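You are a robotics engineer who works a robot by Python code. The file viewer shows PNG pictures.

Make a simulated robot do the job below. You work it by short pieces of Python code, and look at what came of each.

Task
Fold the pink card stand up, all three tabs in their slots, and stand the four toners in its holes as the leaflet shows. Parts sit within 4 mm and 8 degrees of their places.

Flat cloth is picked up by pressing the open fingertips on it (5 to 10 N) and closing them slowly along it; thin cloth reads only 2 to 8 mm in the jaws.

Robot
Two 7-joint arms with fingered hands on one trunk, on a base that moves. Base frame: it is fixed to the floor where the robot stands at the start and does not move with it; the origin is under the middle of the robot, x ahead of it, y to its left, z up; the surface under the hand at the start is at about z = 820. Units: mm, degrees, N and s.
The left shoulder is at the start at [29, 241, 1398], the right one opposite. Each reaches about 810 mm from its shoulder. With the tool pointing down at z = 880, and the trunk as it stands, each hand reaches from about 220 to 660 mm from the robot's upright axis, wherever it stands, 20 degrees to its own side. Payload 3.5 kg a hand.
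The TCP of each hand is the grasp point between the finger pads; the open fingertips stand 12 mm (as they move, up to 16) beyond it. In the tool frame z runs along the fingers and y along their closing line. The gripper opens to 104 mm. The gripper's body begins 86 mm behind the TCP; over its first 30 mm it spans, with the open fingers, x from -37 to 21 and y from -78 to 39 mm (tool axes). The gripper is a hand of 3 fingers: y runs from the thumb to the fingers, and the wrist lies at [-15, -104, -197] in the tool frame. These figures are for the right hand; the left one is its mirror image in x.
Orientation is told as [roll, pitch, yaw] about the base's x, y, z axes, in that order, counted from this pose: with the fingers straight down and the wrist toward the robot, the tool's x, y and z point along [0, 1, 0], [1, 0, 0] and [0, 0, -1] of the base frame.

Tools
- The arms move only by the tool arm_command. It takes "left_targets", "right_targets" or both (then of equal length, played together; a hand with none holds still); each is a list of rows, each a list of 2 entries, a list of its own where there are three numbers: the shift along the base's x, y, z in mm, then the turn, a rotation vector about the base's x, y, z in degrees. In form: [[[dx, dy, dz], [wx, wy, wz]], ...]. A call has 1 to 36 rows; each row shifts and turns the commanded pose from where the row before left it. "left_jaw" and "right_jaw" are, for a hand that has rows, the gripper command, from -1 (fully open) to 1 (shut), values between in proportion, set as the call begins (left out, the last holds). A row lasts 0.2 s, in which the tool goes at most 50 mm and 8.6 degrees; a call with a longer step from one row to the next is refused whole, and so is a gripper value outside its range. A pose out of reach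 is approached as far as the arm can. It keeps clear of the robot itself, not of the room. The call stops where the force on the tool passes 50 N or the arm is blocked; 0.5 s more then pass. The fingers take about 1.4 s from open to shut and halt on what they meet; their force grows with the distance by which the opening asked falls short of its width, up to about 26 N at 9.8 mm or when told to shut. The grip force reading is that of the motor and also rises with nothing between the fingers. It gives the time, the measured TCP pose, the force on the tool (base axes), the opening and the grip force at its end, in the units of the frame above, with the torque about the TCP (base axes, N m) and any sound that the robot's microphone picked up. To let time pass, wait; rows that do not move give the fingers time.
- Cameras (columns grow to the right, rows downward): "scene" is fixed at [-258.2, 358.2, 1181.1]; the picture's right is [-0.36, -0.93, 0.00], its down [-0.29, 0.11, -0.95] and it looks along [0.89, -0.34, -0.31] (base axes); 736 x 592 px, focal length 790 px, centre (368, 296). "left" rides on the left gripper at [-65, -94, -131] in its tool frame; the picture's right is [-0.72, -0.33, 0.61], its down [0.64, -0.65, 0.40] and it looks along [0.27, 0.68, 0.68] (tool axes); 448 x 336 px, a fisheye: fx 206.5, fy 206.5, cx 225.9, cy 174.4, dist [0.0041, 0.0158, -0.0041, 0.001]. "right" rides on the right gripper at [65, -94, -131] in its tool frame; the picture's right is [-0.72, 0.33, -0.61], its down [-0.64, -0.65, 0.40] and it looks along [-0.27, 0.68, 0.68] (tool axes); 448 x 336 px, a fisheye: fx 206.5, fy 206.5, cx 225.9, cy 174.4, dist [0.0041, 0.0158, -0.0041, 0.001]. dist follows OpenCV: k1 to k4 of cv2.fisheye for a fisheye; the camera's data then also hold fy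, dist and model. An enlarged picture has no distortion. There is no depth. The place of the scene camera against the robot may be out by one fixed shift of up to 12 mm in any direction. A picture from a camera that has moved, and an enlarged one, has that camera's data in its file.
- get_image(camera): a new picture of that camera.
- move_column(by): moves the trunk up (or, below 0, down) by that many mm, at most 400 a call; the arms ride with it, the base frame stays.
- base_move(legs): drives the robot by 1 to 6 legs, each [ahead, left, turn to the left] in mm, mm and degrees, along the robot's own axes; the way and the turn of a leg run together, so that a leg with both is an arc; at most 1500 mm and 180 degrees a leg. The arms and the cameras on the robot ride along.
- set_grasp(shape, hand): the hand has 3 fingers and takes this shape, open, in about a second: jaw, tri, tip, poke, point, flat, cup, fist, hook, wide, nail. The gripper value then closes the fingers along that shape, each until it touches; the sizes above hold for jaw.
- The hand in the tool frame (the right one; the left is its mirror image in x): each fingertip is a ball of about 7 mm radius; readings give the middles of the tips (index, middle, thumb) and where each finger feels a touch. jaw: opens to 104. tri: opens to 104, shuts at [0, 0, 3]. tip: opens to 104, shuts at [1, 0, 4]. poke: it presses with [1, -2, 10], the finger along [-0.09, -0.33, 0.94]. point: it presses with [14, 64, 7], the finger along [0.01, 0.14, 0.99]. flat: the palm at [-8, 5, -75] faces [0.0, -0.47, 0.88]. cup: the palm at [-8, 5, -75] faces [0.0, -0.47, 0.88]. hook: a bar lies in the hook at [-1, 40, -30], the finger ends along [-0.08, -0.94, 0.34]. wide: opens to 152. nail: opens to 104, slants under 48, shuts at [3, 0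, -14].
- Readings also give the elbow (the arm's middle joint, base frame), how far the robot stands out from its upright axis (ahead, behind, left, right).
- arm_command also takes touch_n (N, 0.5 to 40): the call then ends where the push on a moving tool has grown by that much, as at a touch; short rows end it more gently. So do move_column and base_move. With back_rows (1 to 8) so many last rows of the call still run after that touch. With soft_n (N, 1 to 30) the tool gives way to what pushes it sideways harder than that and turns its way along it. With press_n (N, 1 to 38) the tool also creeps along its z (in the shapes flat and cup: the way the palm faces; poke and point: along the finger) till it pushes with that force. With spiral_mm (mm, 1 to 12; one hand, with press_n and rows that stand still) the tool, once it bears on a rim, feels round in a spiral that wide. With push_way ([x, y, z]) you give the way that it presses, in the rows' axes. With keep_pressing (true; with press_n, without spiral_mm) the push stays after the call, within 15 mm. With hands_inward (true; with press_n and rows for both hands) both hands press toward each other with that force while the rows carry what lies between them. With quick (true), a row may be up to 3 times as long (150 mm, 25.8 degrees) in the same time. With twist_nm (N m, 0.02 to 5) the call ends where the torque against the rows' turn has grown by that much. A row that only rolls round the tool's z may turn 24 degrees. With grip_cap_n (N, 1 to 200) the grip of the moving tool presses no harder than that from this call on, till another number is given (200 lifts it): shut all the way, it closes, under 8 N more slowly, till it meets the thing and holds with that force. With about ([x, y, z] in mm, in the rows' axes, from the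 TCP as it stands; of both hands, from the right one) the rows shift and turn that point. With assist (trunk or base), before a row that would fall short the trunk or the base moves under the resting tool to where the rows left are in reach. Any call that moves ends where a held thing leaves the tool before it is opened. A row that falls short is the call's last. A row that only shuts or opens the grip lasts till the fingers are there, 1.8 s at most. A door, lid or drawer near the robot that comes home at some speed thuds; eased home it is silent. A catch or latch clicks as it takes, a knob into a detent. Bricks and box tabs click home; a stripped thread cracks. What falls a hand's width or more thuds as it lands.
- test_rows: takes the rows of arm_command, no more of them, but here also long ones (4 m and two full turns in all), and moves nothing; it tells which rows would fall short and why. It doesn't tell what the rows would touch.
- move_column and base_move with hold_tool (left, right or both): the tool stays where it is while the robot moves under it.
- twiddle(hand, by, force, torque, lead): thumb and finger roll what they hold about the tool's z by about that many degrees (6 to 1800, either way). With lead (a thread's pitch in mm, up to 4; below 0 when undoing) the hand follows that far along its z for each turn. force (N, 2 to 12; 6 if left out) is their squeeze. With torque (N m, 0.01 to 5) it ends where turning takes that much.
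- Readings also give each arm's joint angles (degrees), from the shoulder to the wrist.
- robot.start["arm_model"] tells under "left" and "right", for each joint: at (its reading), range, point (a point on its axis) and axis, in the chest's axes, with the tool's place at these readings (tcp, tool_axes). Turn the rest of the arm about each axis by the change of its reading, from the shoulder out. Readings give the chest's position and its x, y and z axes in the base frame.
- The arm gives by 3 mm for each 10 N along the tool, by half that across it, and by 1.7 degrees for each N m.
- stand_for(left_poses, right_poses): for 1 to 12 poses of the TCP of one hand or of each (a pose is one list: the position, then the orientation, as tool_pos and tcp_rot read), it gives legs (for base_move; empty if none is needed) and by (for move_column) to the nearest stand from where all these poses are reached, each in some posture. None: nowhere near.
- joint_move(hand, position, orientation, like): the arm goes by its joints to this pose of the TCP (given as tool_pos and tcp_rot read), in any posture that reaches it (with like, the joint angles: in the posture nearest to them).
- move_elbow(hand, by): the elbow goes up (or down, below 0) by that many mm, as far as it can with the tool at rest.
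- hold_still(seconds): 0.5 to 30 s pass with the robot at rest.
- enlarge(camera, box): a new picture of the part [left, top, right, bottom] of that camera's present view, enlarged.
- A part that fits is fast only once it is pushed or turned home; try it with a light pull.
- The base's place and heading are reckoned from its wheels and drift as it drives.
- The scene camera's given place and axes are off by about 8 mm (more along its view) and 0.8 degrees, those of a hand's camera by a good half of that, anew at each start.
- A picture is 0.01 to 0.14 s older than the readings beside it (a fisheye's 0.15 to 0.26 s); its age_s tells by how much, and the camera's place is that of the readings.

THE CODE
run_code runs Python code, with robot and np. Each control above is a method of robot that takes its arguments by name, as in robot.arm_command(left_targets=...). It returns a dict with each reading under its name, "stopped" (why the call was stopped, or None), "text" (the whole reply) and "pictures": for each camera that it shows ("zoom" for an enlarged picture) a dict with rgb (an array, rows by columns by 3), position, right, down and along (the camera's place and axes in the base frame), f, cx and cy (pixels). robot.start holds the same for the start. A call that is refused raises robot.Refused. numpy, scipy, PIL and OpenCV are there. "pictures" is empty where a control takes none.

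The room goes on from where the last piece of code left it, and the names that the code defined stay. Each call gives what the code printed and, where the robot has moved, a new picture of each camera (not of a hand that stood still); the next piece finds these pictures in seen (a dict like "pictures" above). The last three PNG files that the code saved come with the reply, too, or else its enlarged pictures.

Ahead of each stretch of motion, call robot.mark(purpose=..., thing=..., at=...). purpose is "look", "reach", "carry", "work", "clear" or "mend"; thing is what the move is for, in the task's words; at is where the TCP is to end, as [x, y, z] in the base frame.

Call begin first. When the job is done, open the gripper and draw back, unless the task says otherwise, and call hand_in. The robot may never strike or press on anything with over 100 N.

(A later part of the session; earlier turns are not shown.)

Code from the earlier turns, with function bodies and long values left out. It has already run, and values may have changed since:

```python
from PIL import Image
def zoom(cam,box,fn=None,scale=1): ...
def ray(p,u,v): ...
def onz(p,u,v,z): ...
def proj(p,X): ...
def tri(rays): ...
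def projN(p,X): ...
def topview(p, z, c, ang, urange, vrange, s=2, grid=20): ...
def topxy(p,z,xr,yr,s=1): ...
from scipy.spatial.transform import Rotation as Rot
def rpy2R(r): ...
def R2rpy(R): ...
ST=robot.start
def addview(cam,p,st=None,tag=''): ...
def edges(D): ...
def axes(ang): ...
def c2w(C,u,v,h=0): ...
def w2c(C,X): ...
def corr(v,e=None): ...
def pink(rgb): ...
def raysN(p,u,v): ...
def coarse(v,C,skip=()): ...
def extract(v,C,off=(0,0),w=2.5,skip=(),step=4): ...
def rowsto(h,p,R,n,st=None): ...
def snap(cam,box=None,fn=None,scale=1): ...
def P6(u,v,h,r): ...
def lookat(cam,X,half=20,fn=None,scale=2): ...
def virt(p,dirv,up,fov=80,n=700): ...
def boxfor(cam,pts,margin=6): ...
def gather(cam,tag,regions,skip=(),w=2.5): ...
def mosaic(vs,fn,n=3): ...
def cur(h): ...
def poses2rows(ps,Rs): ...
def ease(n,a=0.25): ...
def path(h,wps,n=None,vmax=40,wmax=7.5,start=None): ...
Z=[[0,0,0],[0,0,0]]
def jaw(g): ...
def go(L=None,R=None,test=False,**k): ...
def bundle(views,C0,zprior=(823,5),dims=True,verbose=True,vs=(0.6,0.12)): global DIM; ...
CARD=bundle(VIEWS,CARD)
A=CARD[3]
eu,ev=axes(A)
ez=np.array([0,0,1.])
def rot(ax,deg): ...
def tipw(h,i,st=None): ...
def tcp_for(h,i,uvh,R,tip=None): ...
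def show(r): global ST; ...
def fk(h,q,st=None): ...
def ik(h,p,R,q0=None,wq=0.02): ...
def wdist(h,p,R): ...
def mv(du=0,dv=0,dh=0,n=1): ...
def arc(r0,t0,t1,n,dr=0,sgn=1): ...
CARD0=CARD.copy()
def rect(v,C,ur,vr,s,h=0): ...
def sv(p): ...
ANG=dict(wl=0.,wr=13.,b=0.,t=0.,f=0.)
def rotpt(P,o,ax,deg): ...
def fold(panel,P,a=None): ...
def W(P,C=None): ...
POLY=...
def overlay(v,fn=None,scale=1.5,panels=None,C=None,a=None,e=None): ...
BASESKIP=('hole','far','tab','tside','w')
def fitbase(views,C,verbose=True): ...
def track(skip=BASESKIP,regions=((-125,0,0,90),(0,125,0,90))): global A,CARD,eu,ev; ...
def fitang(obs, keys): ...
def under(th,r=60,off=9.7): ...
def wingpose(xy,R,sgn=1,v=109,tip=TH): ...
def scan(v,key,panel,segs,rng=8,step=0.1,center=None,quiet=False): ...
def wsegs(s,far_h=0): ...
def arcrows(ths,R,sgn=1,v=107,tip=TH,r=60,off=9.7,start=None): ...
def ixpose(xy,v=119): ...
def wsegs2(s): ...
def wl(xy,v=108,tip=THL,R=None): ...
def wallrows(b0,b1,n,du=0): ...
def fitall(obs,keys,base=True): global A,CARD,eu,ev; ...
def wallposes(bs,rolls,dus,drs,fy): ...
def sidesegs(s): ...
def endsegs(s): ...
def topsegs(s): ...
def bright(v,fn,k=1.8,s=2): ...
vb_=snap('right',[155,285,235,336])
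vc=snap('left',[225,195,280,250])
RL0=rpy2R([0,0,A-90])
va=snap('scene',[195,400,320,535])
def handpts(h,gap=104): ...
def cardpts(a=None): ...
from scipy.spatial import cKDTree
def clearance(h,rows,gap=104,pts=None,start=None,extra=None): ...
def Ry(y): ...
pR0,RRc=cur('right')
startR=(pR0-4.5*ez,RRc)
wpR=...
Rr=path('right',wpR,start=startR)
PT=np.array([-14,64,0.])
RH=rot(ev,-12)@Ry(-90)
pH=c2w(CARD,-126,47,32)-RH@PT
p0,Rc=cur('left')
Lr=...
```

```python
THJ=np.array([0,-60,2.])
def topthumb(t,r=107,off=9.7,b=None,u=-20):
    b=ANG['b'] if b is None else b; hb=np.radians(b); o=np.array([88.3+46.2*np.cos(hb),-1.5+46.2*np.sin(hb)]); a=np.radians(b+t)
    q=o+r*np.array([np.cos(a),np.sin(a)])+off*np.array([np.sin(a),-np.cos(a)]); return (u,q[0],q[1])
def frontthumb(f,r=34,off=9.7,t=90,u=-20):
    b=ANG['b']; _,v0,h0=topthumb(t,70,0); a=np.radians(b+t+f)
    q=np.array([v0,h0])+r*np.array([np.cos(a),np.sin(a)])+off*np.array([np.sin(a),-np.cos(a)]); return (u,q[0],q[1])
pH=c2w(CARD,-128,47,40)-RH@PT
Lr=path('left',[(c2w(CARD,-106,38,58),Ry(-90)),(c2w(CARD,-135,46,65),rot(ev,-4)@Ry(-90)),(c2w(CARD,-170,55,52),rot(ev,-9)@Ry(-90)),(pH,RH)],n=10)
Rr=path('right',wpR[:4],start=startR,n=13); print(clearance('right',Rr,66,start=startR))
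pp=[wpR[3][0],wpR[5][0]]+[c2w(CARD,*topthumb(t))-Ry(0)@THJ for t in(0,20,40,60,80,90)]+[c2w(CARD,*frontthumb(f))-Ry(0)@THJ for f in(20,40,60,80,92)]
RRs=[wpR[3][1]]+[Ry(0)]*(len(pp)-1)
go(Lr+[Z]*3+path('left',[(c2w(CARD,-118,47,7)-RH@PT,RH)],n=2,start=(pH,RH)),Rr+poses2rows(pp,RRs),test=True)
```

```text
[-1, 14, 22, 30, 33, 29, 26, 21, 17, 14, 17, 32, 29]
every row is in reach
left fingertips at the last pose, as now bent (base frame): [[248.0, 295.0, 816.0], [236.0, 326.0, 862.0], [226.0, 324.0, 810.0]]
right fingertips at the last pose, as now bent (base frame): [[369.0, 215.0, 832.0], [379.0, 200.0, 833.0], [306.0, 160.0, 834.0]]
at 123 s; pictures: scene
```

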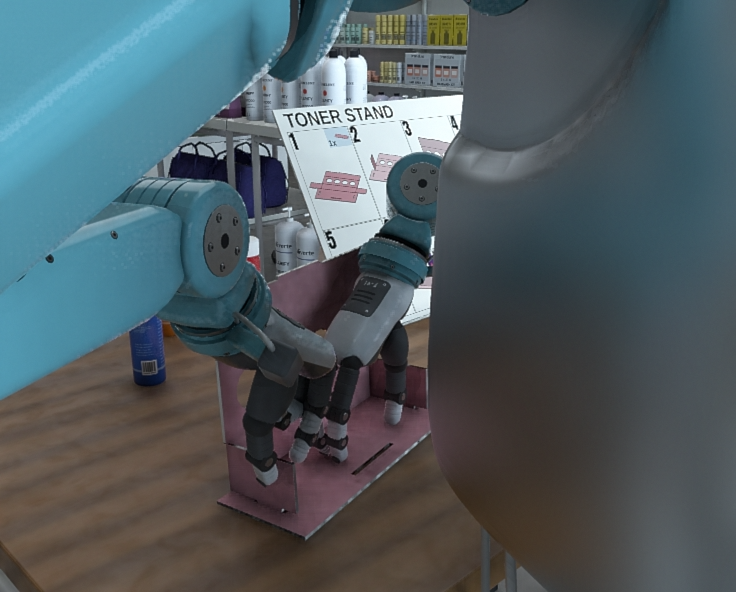

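```python
robot.mark(purpose='reach',thing='pink card stand: top panel',at=wpR[5][0].tolist())
r=go(Lr,Rr)
r=robot.set_grasp(shape='point',hand='left'); show(r); print(r['left_fingertips'])
vs=track(regions=((-125,0,0,90),(0,110,0,90)))
va=snap('scene',[130,330,330,545]); overlay(va,'a.png');
```

```text
stopped: None t 125.6
left uvh [-190.5   61.7   25.8] rot [-0.2, -11.9, -53.4] F(uvz) [-0.8 -0.8  0. ] gap 21.1 gf 0.1 | index [-171.6   61.6   25.3] thumb [-207.8   61.5   18.7]
     q [-51.7, 44.8, 25.7, 124.6, 94.7, -46.3, -69.7]
right uvh [ -9.1 110.3 192.3] rot [0.2, 0.3, 48.7] F(uvz) [0.6 0.6 0.2] gap 65.5 gf 0.0 | index [-23.9 147.9 188.6] thumb [ -2.5  69.6 189. ]
     q [89.1, -9.0, -90.7, 91.9, 53.4, -69.0, 57.9]
stopped: None t 127.2
left uvh [-190.6   61.7   25.7] rot [-0.2, -11.9, -53.4] F(uvz) [-1.3 -0.6  1. ] gap 0.0 gf 0.0 | index [-128.5   47.6   39.1] thumb [-163.1   43.8   59.2]
     q [-51.7, 44.8, 25.7, 124.6, 94.7, -46.3, -69.7]
right uvh [ -9.  110.1 192.2] rot [-0.1, 0.3, 48.7] F(uvz) [ 0.9 -0.6  0.1] gap 65.5 gf 0.1 | index [-23.8 147.7 188.5] thumb [ -2.3  69.4 188.9]
     q [89.1, -9.0, -90.8, 92.0, 53.2, -69.1, 58.0]
[[-14.0, 63.6, -0.2], [10.4, -7.6, -52.8], [-17.9, 33.9, -27.0]]
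base [304.11, 117.21, 823.08, 36.47] shift uv from start [ 12.2 -10. ] n 116 med 0.06
at 127 s; pictures: scene, right, left, a.png
```

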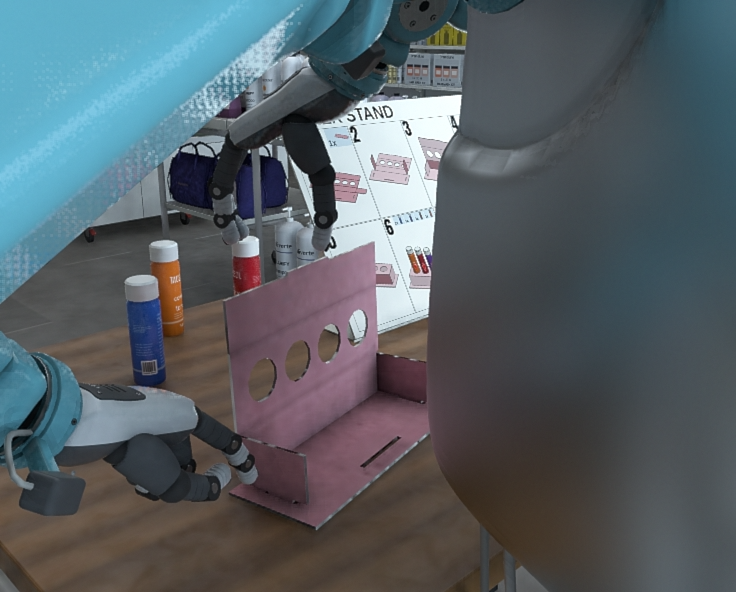

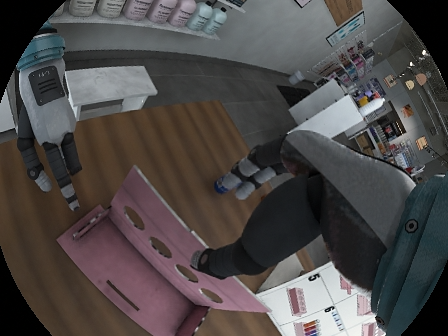

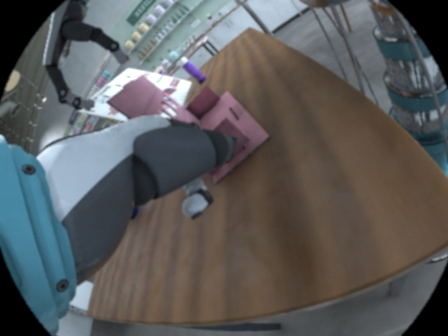

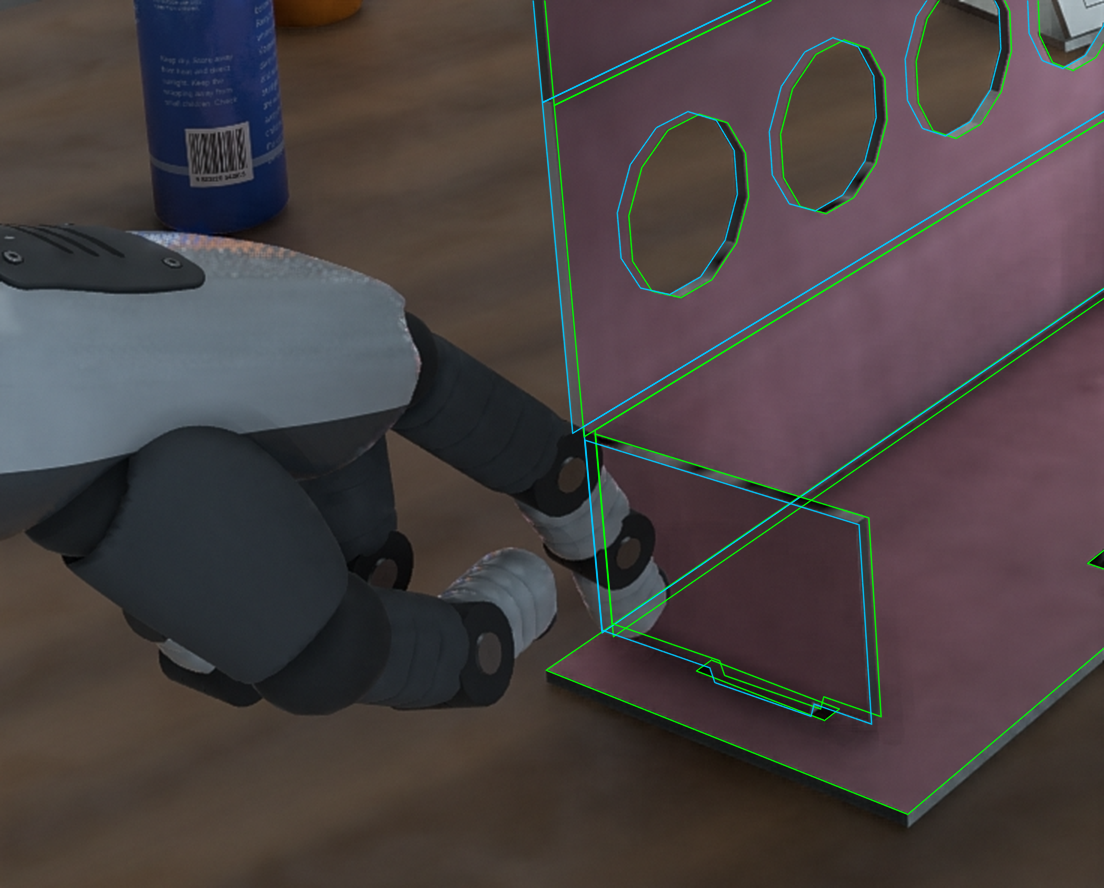

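```python
RH=rot(ev,-10)@Ry(-90); US=-28
pH=c2w(CARD,-117,48,10)-RH@PT
Lr=path('left',[(c2w(CARD,-122,48,22)-RH@PT,RH),(pH,RH)],n=7)
pS=c2w(CARD,*topthumb(0,108,13,u=US))-Ry(0)@THJ
Rr=path('right',[(pS+30*ez-6*ev,Ry(1)),(pS,Ry(0))],n=7); print(clearance('right',Rr))
go(Lr,Rr,test=True)
robot.mark(purpose='reach',thing='pink card stand: top panel',at=pS.tolist())
r=go(Lr,Rr,right_jaw=-1.0)
va=snap('scene',[200,430,330,535]); overlay(va,'a.png',panels=['base','wl']);
```

```text
[35, 23, 15, 12, 8, 3, 3]
every row is in reach
left fingertips at the last pose, as now bent (base frame): [[273.0, 239.0, 834.0], [245.0, 318.0, 873.0], [249.0, 265.0, 855.0]]
right fingertips at the last pose, as now bent (base frame): [[449.0, 268.0, 973.0], [459.0, 255.0, 974.0], [387.0, 216.0, 974.0]]
stopped: None t 129.4
left uvh [-178.5   62.5   -0.2] rot [0.2, -9.8, -53.5] F(uvz) [-0.   0.6 -1.1] gap 0.0 gf 0.0 | index [-116.1   48.6   10.3] thumb [-152.4   44.    31.5]
     q [-44.2, 46.9, 15.1, 123.0, 85.1, -42.4, -62.4]
right uvh [-29.2 165.2 153.3] rot [-0.1, 0.2, 36.7] F(uvz) [-0.3 -0.  -0.1] gap 97.7 gf 0.2 | index [-35.3 222.2 150.1] thumb [-28.4 106.2 151.3]
     q [84.6, -19.3, -93.2, 71.5, 48.0, -67.5, 62.0]
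at 130 s; pictures: scene, right, left, a.png
```

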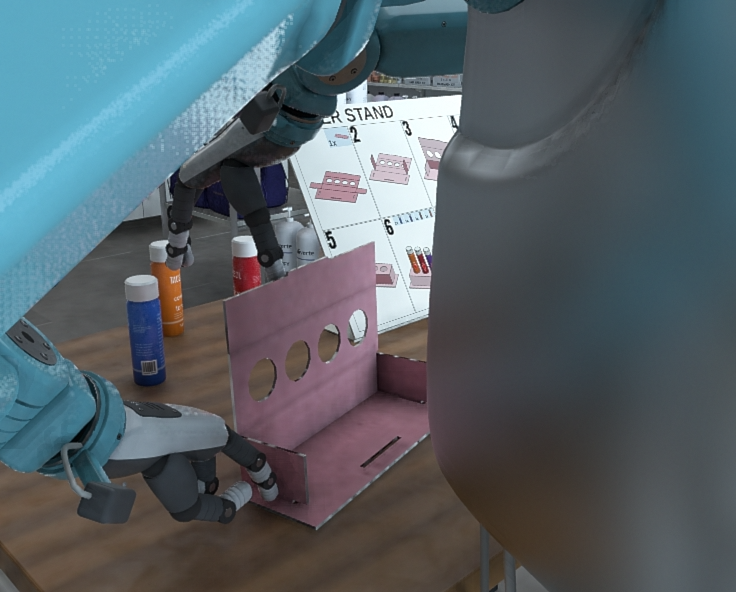

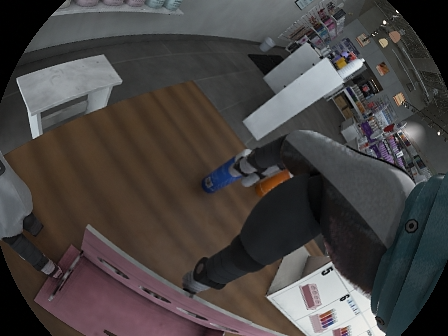

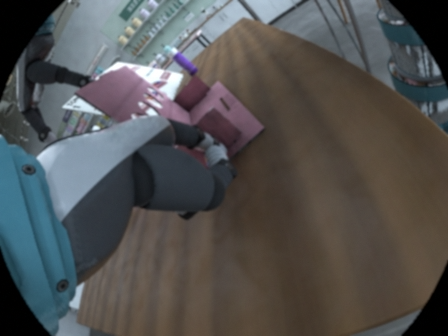

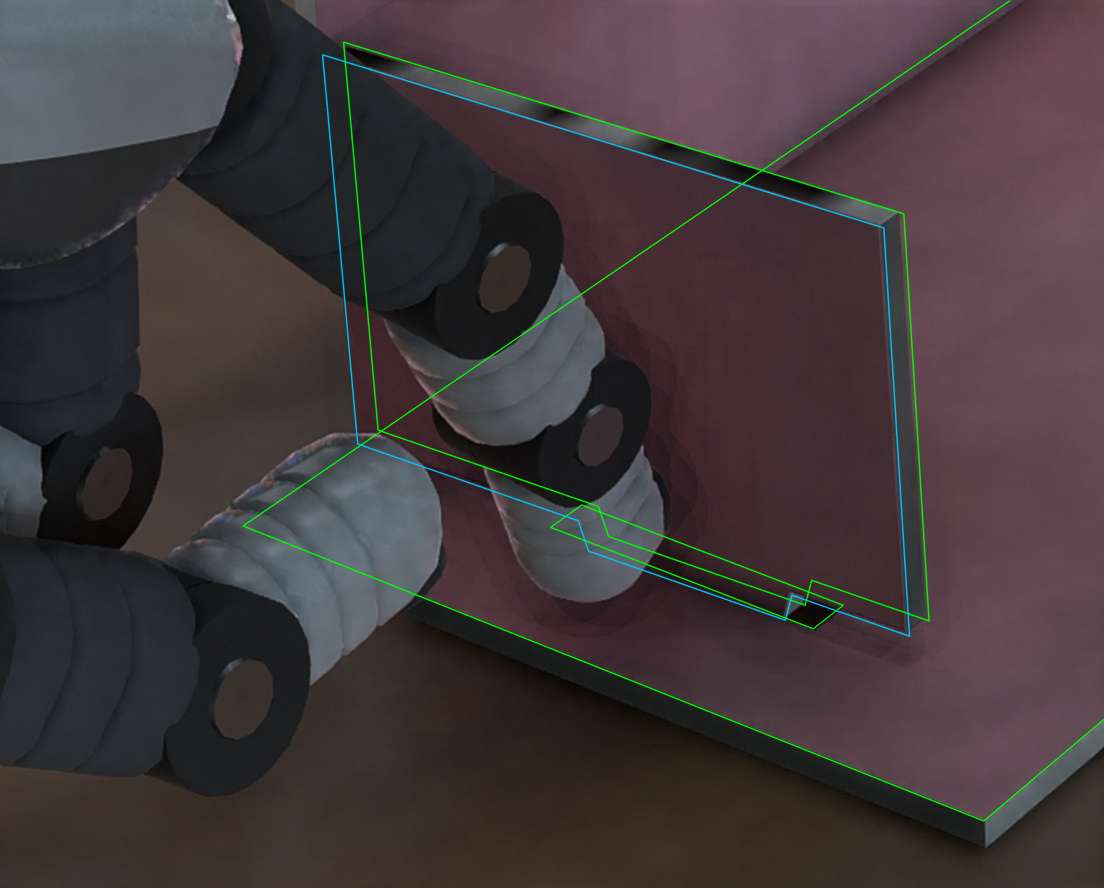

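```python
robot.mark(purpose='work',thing='pink card stand: hold it down',at=(cur('left')[0]-3*ez).tolist())
r=go(L=mv(-1,0,-1,n=1)+[Z]*2,press_n=20,push_way=[0,0,-1],keep_pressing=True)
pcR=pS
ps=[pcR]+[c2w(CARD,*topthumb(t,107,9.7,u=US))-Ry(0)@THJ for t in(2,7,14,22,30,38,45)]; pcR=ps[-1]
robot.mark(purpose='work',thing='pink card stand: fold the top over',at=pcR.tolist())
r=go(R=poses2rows(ps,[Ry(0)]*len(ps))+[Z]*2)
vs=track(regions=((-125,0,0,90),(0,110,0,90)))
ANG.update(t=42,f=4)
va=snap('scene',[190,290,440,540]); overlay(va,'a.png');
```

```text
stopped: None t 130.5
left uvh [-179.2   61.8   -9.6] rot [0.2, -11.2, -53.5] F(uvz) [-5.5  0.1 12.7] gap 0.0 gf 0.0 | index [-115.9   48.8    4.5] thumb [-153.9   43.3   22.7]
     q [-43.1, 45.7, 13.7, 120.3, 87.9, -41.9, -67.1]
right uvh [-29.3 164.8 154.7] rot [-0.2, 0.1, 36.7] F(uvz) [ 0.2 -0.1  0.9] gap 97.7 gf 0.0 | index [-35.3 221.7 151.6] thumb [-28.5 105.8 152.6]
     q [84.6, -19.3, -93.2, 71.5, 48.0, -67.4, 62.0]
    left_mean force : [-1.76, 2.77, 8.0]
    left_still pressing with : 20
    left_touch : [[-14.2, 64.9, 3.7], None, None]
    right_mean force : [0.16, 0.07, 0.05]
stopped: None t 132.8
left uvh [-175.5   61.2  -15.6] rot [0.0, -13.0, -53.7] F(uvz) [ 5.3 -4.1 21.1] gap 0.0 gf 0.1 | index [-108.3   45.4    3.4] thumb [-151.3   42.7   17.5]
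     q [-41.8, 44.8, 12.4, 118.6, 90.5, -41.9, -70.5]
right uvh [-27.7  82.9 132.5] rot [0.0, 0.1, 36.6] F(uvz) [0.1 2.  1.8] gap 99.8 gf 0.1 | index [-33.7 139.9 129.4] thumb [-27.7  22.3 132. ]
     q [75.5, -10.1, -92.0, 95.8, 36.0, -80.4, 70.9]
    left_mean force : [-0.5, -3.94, 19.92]
    left_still pressing with : 20
    left_touch : [[-14.9, 68.9, 1.2], None, None]
    right_mean force : [2.29, 1.67, 1.57]
    right_touch : [None, None, [4.6, -68.7, 4.4]]
base [274.57, 126.65, 823.08, 14.9] shift uv from start [-11.1 -30.4] n 14 med 0.03
at 133 s; pictures: scene, right, left, a.png
```

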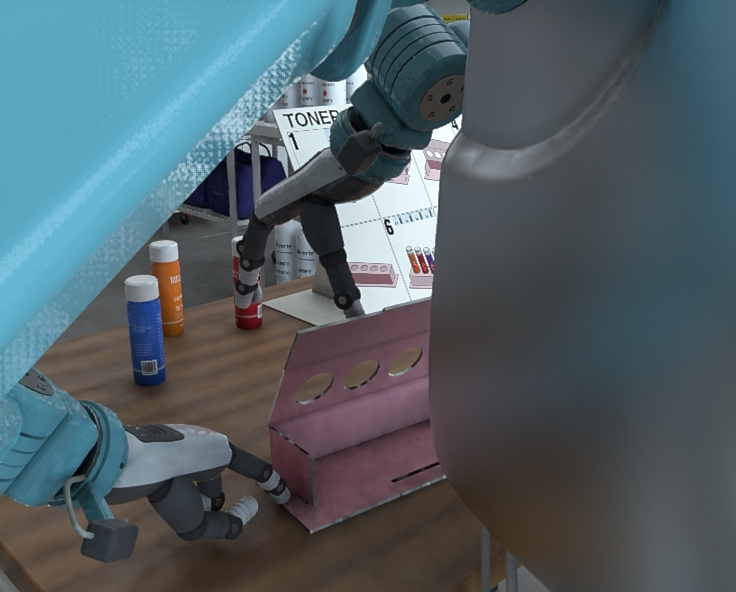

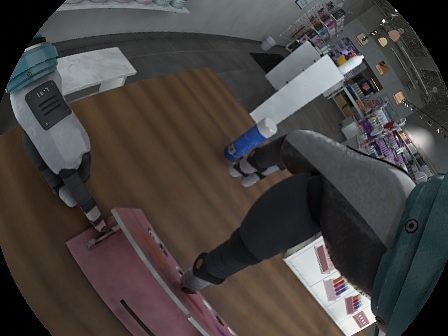

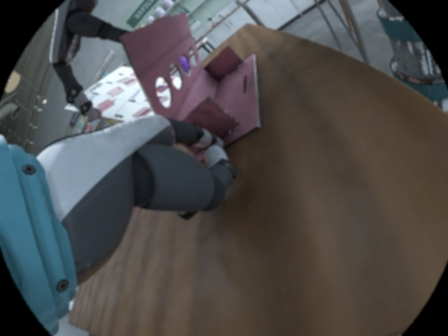

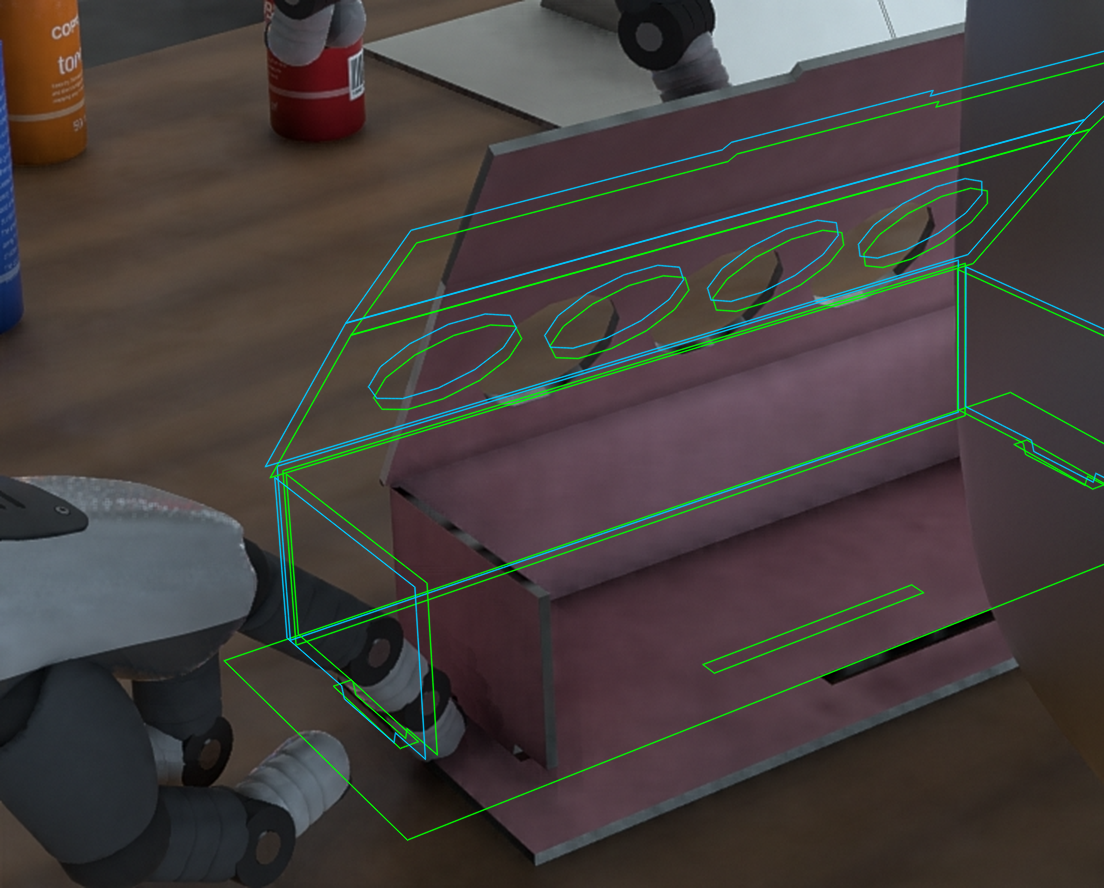

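```python
fitall([(va,1.5,'base',(-123.5,0,0),(536,853)),(va,1.5,'base',(-31.9,20.5,0),(823,676)),(va,1.5,'wl',(-173.5,132.6,-3),(541,598)),(va,1.5,'wl',(-173.5,90.1,-3),(545,769)),
(va,1.5,'f',(-108.5,249.5,0),(493,154)),(va,1.5,'t',(-108.5,204.5,0),(441,301)),(va,1.5,'t',(-108.5,134.5,0),(389,483)),(va,1.5,'f',(-29.8,249.5,0),(797,78))],['t','f'])
vs=track(regions=((-125,0,0,90),),skip=BASESKIP+('slot',))
overlay(va,'a.png')
show(ST)
vr=snap('right',[50,190,260,336]); overlay(vr,'b.png',2)
print('centre shift',c2w(CARD,0,44)-c2w(CARD0,0,44))
```

```text
[259.71, 102.68, 823.08, 14.6] {'wl': 89.5, 'wr': 90.3, 'b': 87.7, 't': 31.42, 'f': -1.8} res px [-2.9  0.2 -3.4 -0.2 -2.   0.1  2.1  2.3  0.6 -1.3  8.8 -5.3 -3.9  3.   0.3  0.8]
base [278.26, 32.68, 823.08, 14.82] shift uv from start [ 71.4 -75.6] n 6 med 0.06
stopped: None t 132.8
left uvh [-260.8   38.7  -15.6] rot [0.0, -13.0, -53.7] F(uvz) [ 6.4 -1.9 21.1] gap 0.0 gf 0.1 | index [-192.5   48.9    3.4] thumb [-231.5   30.5   17.5]
     q [-41.8, 44.8, 12.4, 118.6, 90.5, -41.9, -70.5]
right uvh [-131.5  113.5  132.5] rot [0.0, 0.1, 36.6] F(uvz) [-0.6  1.9  1.8] gap 99.8 gf 0.1 | index [-158.   164.2  129.4] thumb [-109.1   57.1  132. ]
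     q [75.5, -10.1, -92.0, 95.8, 36.0, -80.4, 70.9]
    left_mean force : [-0.5, -3.94, 19.92]
    left_still pressing with : 20
    left_touch : [[-14.9, 68.9, 1.2], None, None]
    right_mean force : [2.29, 1.67, 1.57]
    right_touch : [None, None, [4.6, -68.7, 4.4]]
centre shift [ -23.3 -111.5    0. ]
at 133 s; pictures: a.png, b.png
```

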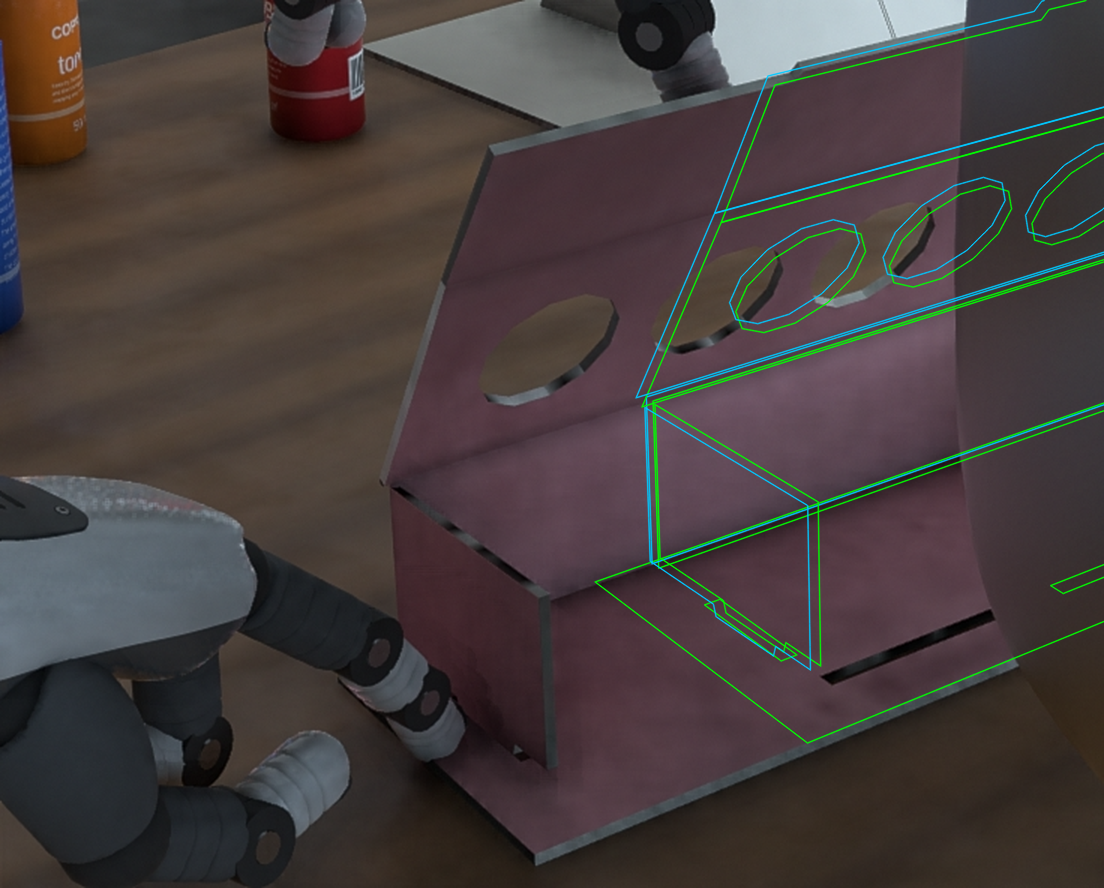

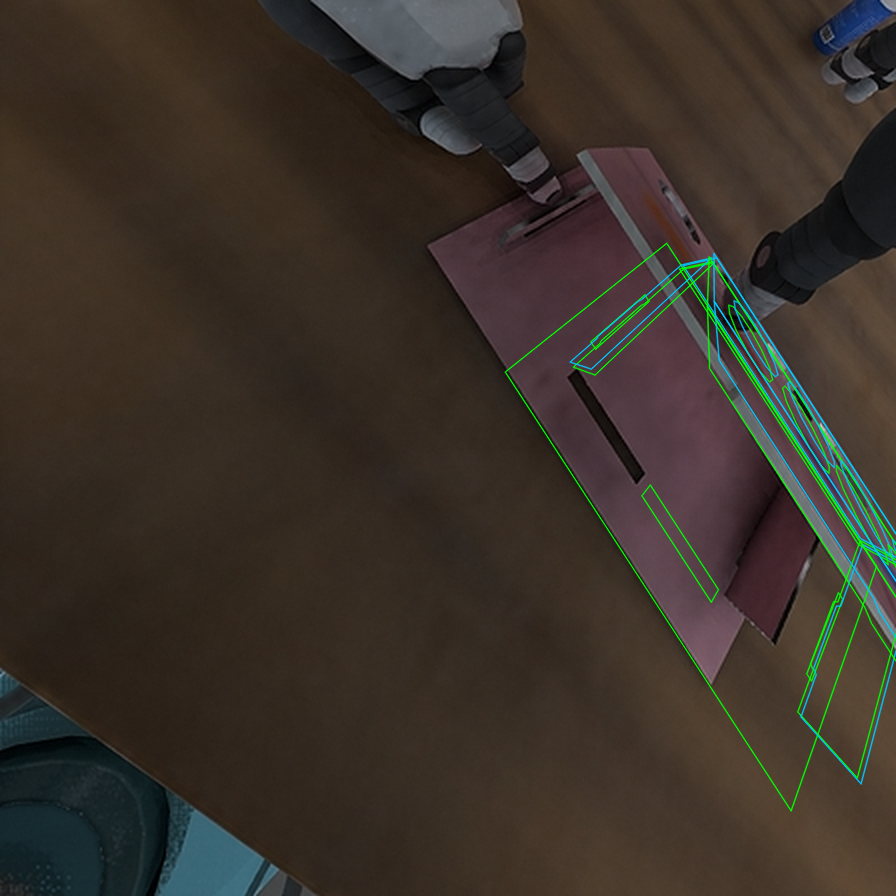

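```python
def setcard(C):
    global CARD,A,eu,ev
    CARD=np.array(C,float); A=CARD[3]; eu,ev=axes(A)
setcard([259.71,102.68,823.08,14.6])
fitall([(va,1.5,'base',(-123.5,0,0),(535,853)),(va,1.5,'base',(-31.9,20.5,0),(821,676)),(va,1.5,'base',(-31.9,15.8,0),(832,685)),(va,1.5,'wl',(-173.5,132.6,-3),(540,598)),(va,1.5,'wl',(-173.5,90.1,-3),(545,769)),
(va,1.5,'f',(-108.5,249.5,0),(493,154)),(va,1.5,'f',(-108.5,249.5,-3),(488,144)),(va,1.5,'t',(-108.5,134.5,-3),(380,477)),(va,1.5,'f',(-29.8,249.5,0),(797,78))],['t','f'])
overlay(va,'a.png'); overlay(vr,'b.png',2)
show(ST)
print('centre shift',c2w(CARD,0,44)-c2w(CARD0,0,44))
```

```text
[259.84, 102.55, 823.08, 14.65] {'wl': 89.5, 'wr': 90.3, 'b': 87.7, 't': 33.89, 'f': -8.12} res px [-1.2  0.  -1.1 -0.5 -0.  -0.6 -0.5 -0.1  2.7  2.1  0.9 -1.  -1.  -0.2 -0.1 -1.1  0.3  1.1]
stopped: None t 132.8
left uvh [-188.6   38.1  -15.6] rot [0.0, -13.0, -53.7] F(uvz) [ 6.4 -1.9 21.1] gap 0.0 gf 0.1 | index [-120.4   48.4    3.4] thumb [-159.3   30.    17.5]
     q [-41.8, 44.8, 12.4, 118.6, 90.5, -41.9, -70.5]
right uvh [-59.6 113.2 132.5] rot [0.0, 0.1, 36.6] F(uvz) [-0.6  1.9  1.8] gap 99.8 gf 0.1 | index [-86.2 163.9 129.4] thumb [-37.  57. 132.]
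     q [75.5, -10.1, -92.0, 95.8, 36.0, -80.4, 70.9]
    left_mean force : [-0.5, -3.94, 19.92]
    left_still pressing with : 20
    left_touch : [[-14.9, 68.9, 1.2], None, None]
    right_mean force : [2.29, 1.67, 1.57]
    right_touch : [None, None, [4.6, -68.7, 4.4]]
centre shift [-41.7 -41.7  -0. ]
at 133 s; pictures: a.png, b.png
```

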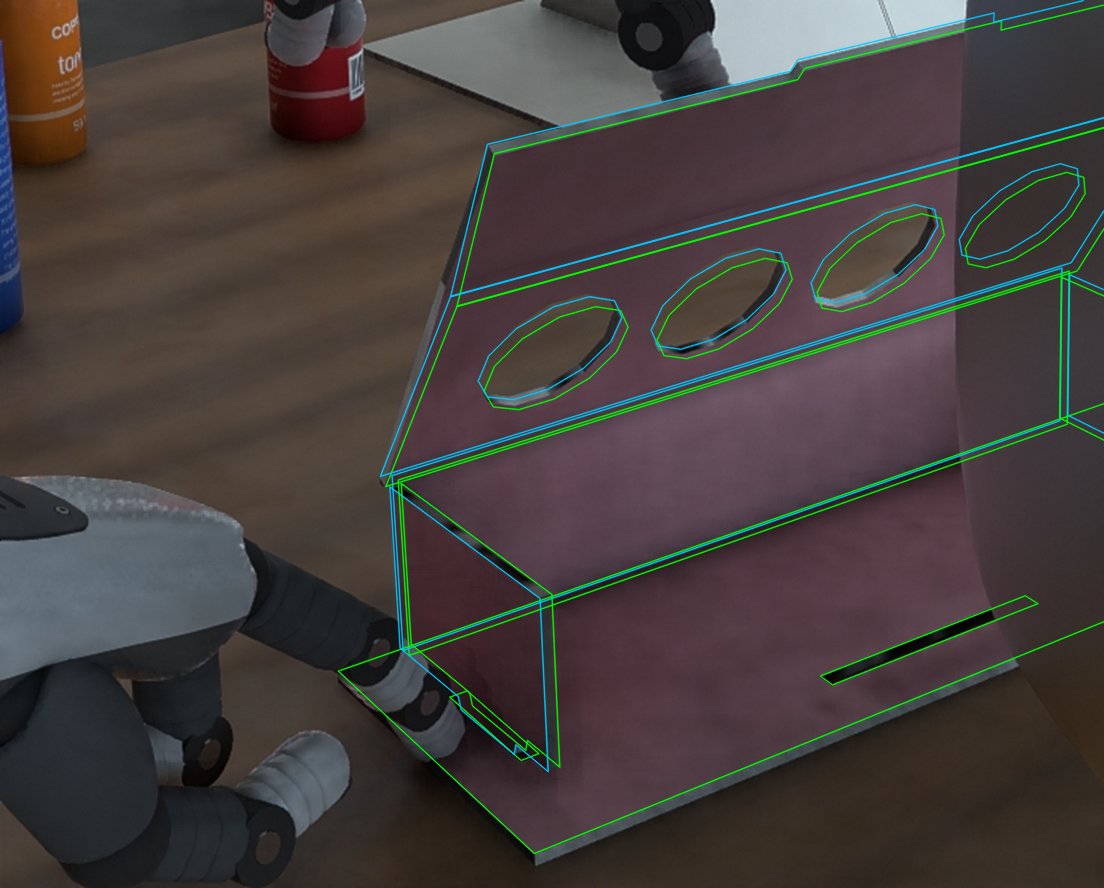

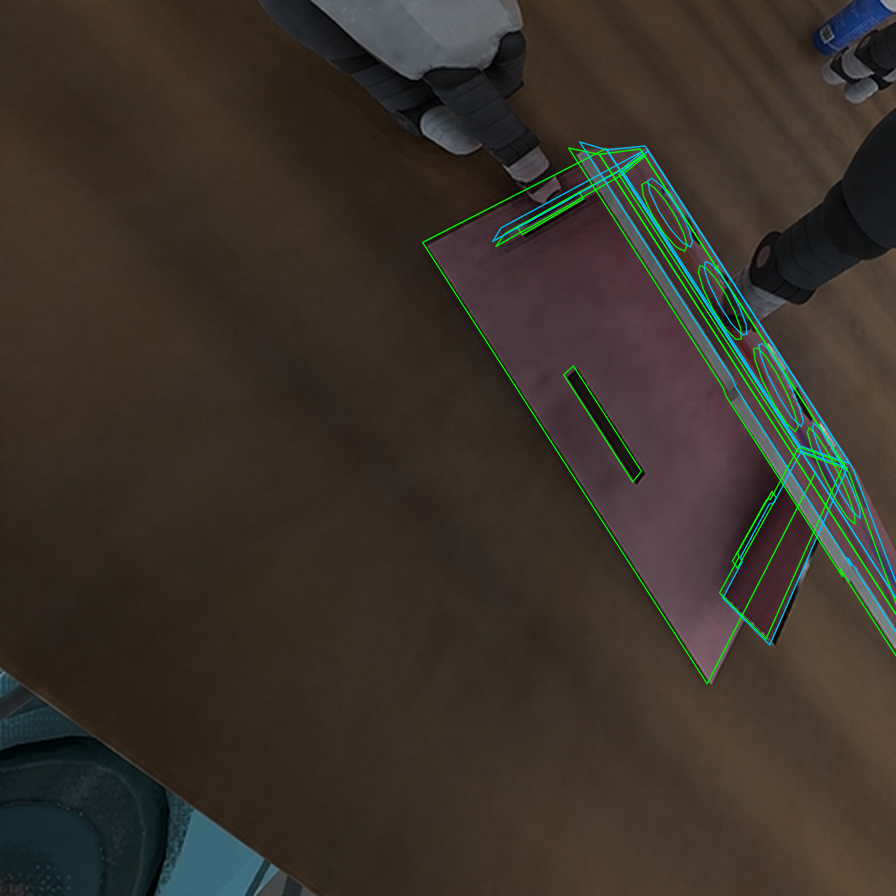

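```python
ANG.update(t=30.5,f=0.5)
Rc=cur('right')[1]; pcR=cur('right')[0]
X=w2c(CARD,pcR+Rc@THJ); print(X,topthumb(30.5,97,9.7))
ps=[pcR]+[c2w(CARD,*topthumb(t,r_,9.7,u=u))-Rc@THJ for t,r_,u in((29,96,-45),(29,98,-60),(30,100,-75),(33,102,-86),(39,103,-90),(46,104,-90),(53,105,-90),(60,105,-88))]
rows=poses2rows(ps,[Rc]*len(ps))
go(R=rows,test=True)
```

```text
[-37.1  57.5 130.6] (-20, np.float64(52.865308107736446), np.float64(134.73295832382146))
every row is in reach
right fingertips at the last pose, as now bent (base frame): [[335.0, 265.0, 930.0], [346.0, 253.0, 929.0], [244.0, 191.0, 932.0]]
at 133 s; pictures: scene
```

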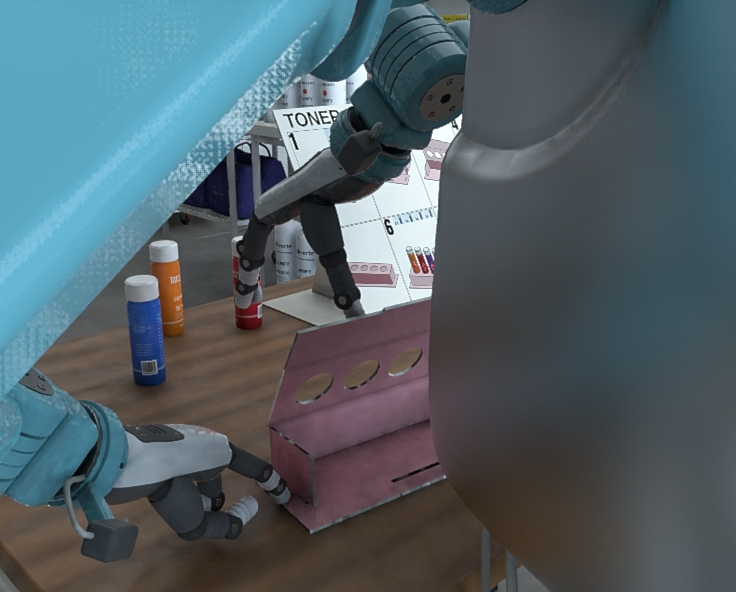

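```python
ps=[pcR]+[c2w(CARD,*topthumb(t,r_,9.7,u=u))-Rc@THJ for t,r_,u in((28,93,-46),(28,95,-61),(29,97,-76),(33,100,-87),(39,102,-91),(46,104,-91),(53,105,-91),(59,105,-90))]
rows=poses2rows(ps,[Rc]*len(ps)); pcR=ps[-1]
robot.mark(purpose='work',thing='pink card stand: fold the top over',at=pcR.tolist())
r=go(R=rows+[Z]*2)
ANG.update(t=60,f=1)
va=snap('scene',[190,290,440,540]); overlay(va,'a.png');
```

```text
stopped: None t 135.4
left uvh [-187.1   38.    -8.6] rot [-0.1, -12.9, -53.6] F(uvz) [ 8.3 -1.  21.4] gap 95.9 gf 0.1 | index [-127.5   47.1    3.4] thumb [-157.7   30.    24.5]
     q [-42.6, 45.2, 13.5, 119.8, 90.3, -42.0, -69.2]
right uvh [-112.6   62.9  111.4] rot [0.0, 0.1, 36.6] F(uvz) [-0.6  1.4  0.2] gap 100.8 gf 0.2 | index [-139.3  113.6  108.3] thumb [-90.8   4.9 112.2]
     q [65.0, -19.3, -92.7, 92.5, 26.3, -87.2, 72.0]
    left_mean force : [1.14, -7.37, 22.98]
    left_still pressing with : 20
    left_touch : [[-13.2, 60.0, 5.0], None, None]
    right_mean force : [1.69, 1.05, 1.26]
    right_touch : [None, None, [1.7, -65.0, 4.9]]
at 135 s; pictures: scene, right, left, a.png
```

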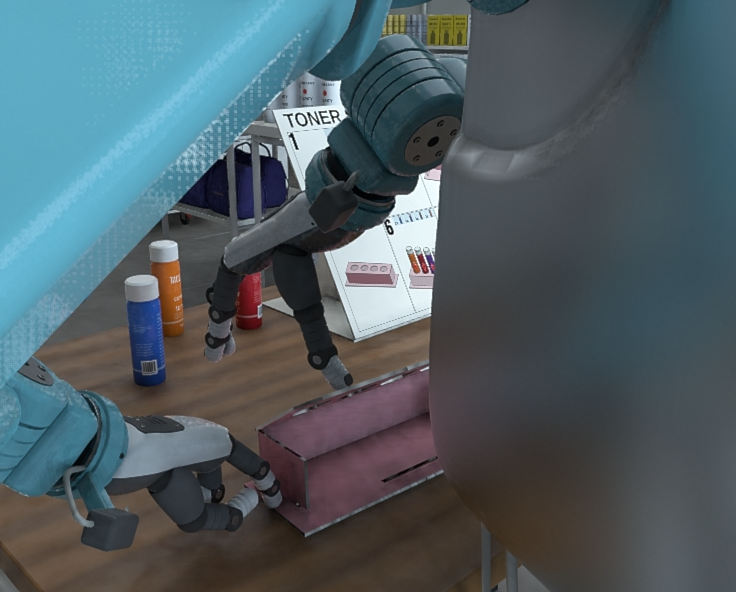

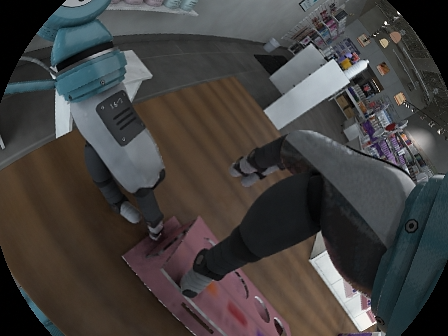

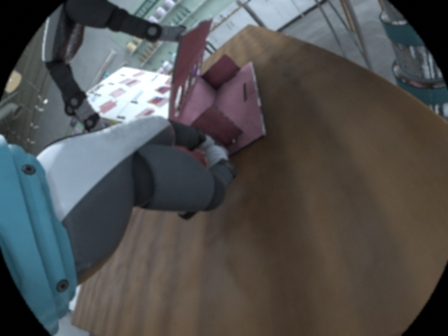

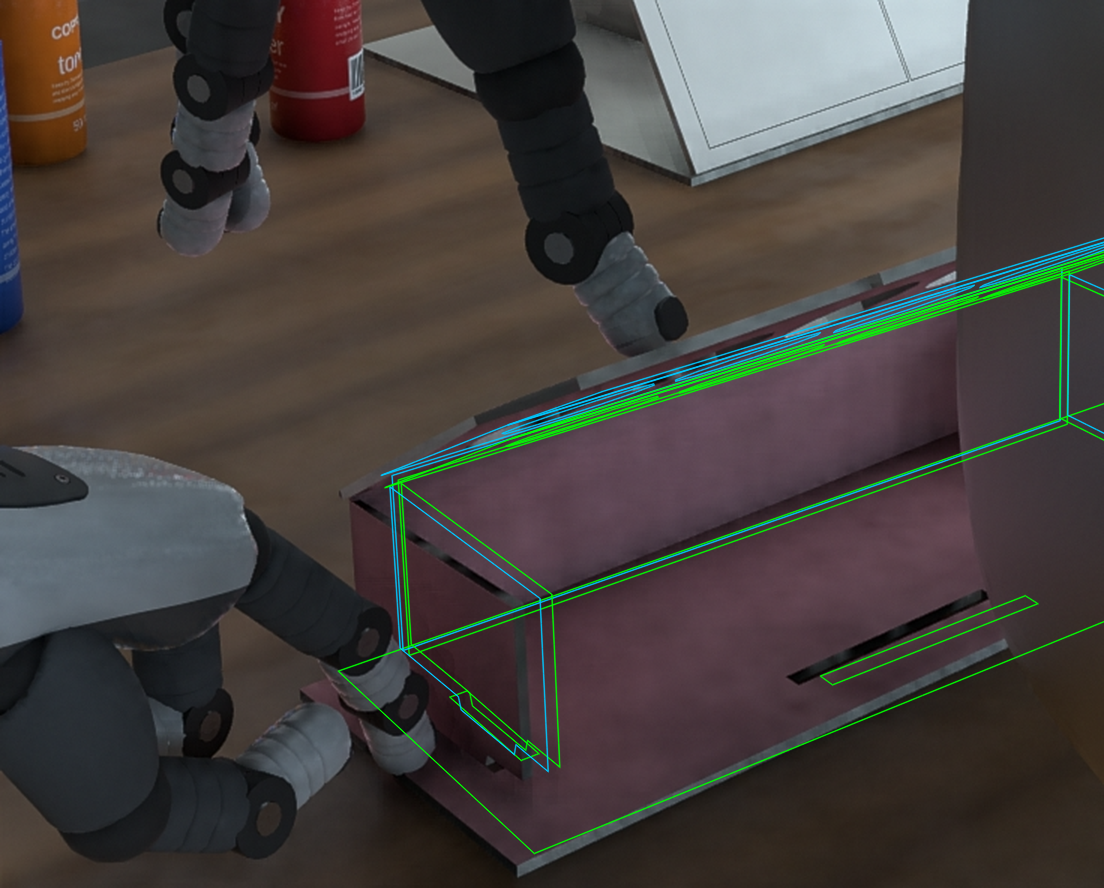

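```python
fitall([(va,1.5,'base',(-123.5,0,0),(518,864)),(va,1.5,'base',(-123.5,88.3,0),(300,692)),(va,1.5,'base',(-31.9,20.5,0),(786,676)),(va,1.5,'base',(-31.9,15.8,0),(797,684)),(va,1.5,'base',(31.9,20.5,0),(981,590)),(va,1.5,'wl',(-173.5,132.6,-3),(514,606)),
(va,1.5,'f',(-108.5,249.5,0),(583,389)),(va,1.5,'f',(-108.5,249.5,-3),(578,377)),(va,1.5,'t',(-108.5,204.5,-3),(472,418))],['t','f'])
overlay(va,'a.png'); show(ST)
```

```text
[265.06, 109.47, 823.08, 18.6] {'wl': 89.5, 'wr': 90.3, 'b': 87.7, 't': 56.8, 'f': 3.32} res px [-0.5  1.3 -1.  -2.9 -0.5 -0.1  1.5  0.3 -0.7 -1.6  0.8  2.4 -0.4  1.2 -0.4 -1.   1.1 -0.4]
stopped: None t 135.4
left uvh [-179.2   43.6   -8.6] rot [-0.1, -12.9, -53.6] F(uvz) [ 8.2 -1.6 21.4] gap 95.9 gf 0.1 | index [-119.1   48.7    3.4] thumb [-150.4   33.6   24.5]
     q [-42.6, 45.2, 13.5, 119.8, 90.3, -42.0, -69.2]
right uvh [-103.1   63.3  111.4] rot [0.0, 0.1, 36.6] F(uvz) [-0.5  1.4  0.2] gap 100.8 gf 0.2 | index [-126.3  115.7  108.3] thumb [-85.3   4.  112.2]
     q [65.0, -19.3, -92.7, 92.5, 26.3, -87.2, 72.0]
    left_mean force : [1.14, -7.37, 22.98]
    left_still pressing with : 20
    left_touch : [[-13.2, 60.0, 5.0], None, None]
    right_mean force : [1.69, 1.05, 1.26]
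    right_touch : [None, None, [1.7, -65.0, 4.9]]
at 135 s; pictures: a.png
```

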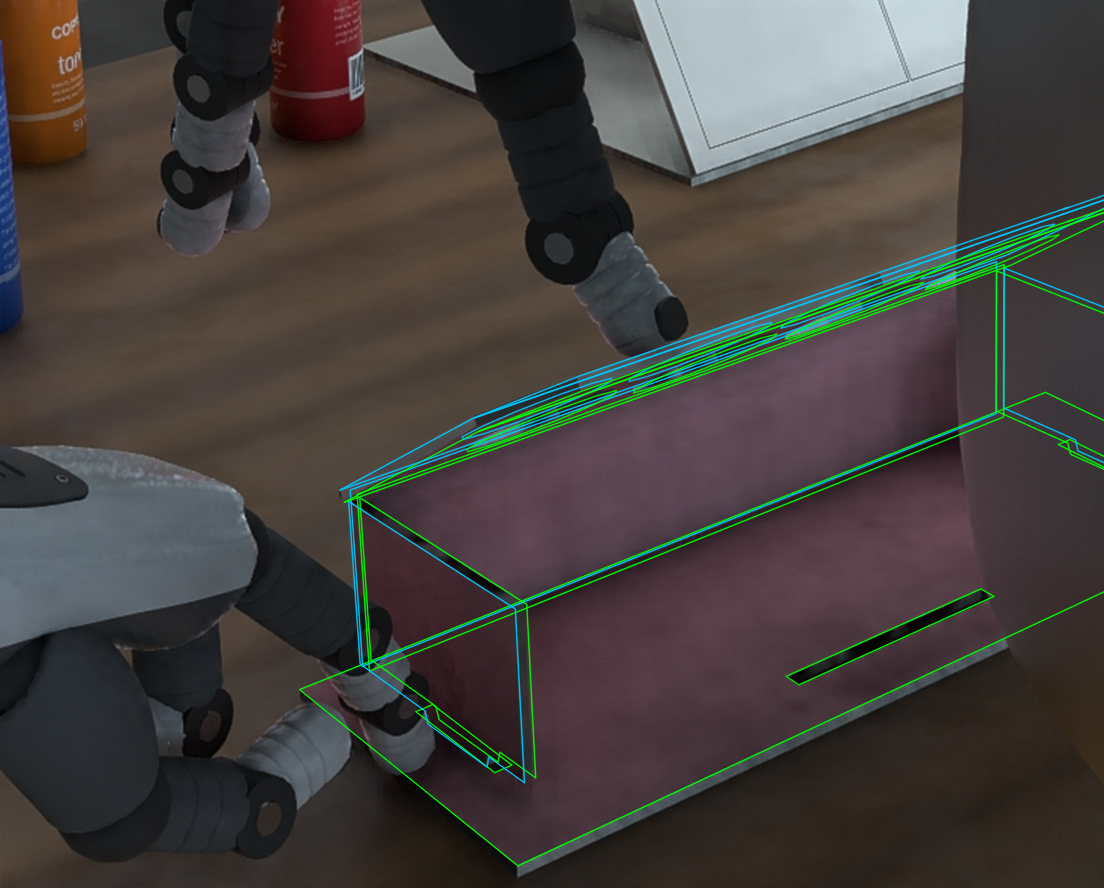

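```python
print(topthumb(57,105),w2c(CARD,pcR+Rc@THJ))
Y0=36.6-A
spec=[(54,105,-80,Y0-1),(51,107,-64,Y0-5),(50,109,-44,Y0-10),(50,110,-26,Y0-15),(52,110,-15,1),(58,109.5,-12,0),(66,108.7,-12,0),(74,108,-12,0),(81,107.3,-12,0),(86,107,-12,0),(88,107,-12,0)]
Rs=[Rc]+[Ry(s[3]) for s in spec]
ps=[pcR]+[c2w(CARD,*topthumb(t,r_,9.7,u=u))-Ry(y)@THJ for t,r_,u,y in spec]
rows=poses2rows(ps,Rs)
TH72=np.array([0,-44,2.5])
pe=c2w(CARD,*frontthumb(90,28,9.7,u=-12))-Ry(0)@TH72
go(R=rows+poses2rows(np.linspace(ps[-1],pe,4),[Ry(0)]*4),test=True)
print(ik('right',ps[-1],Ry(0)),ik('right',pe,Ry(0)))
```

```text
(-20, np.float64(10.064860813107472), np.float64(113.25436623833305)) [-84.4   6.7 110.4]
every row is in reach
right fingertips at the last pose, as now bent (base frame): [[364.0, 163.0, 841.0], [372.0, 148.0, 840.0], [253.0, 121.0, 845.0]]
(array([ 58.7,  -6.3, -96.9, 105.4,  16.7, -97.7,  87.9]), np.float64(0.005646377729706675)) (array([  56.1,   -5.9, -100. ,   98.6,   13.6,  -90.6,   88.2]), np.float64(0.0057912750154857535))
at 135 s; pictures: scene
```

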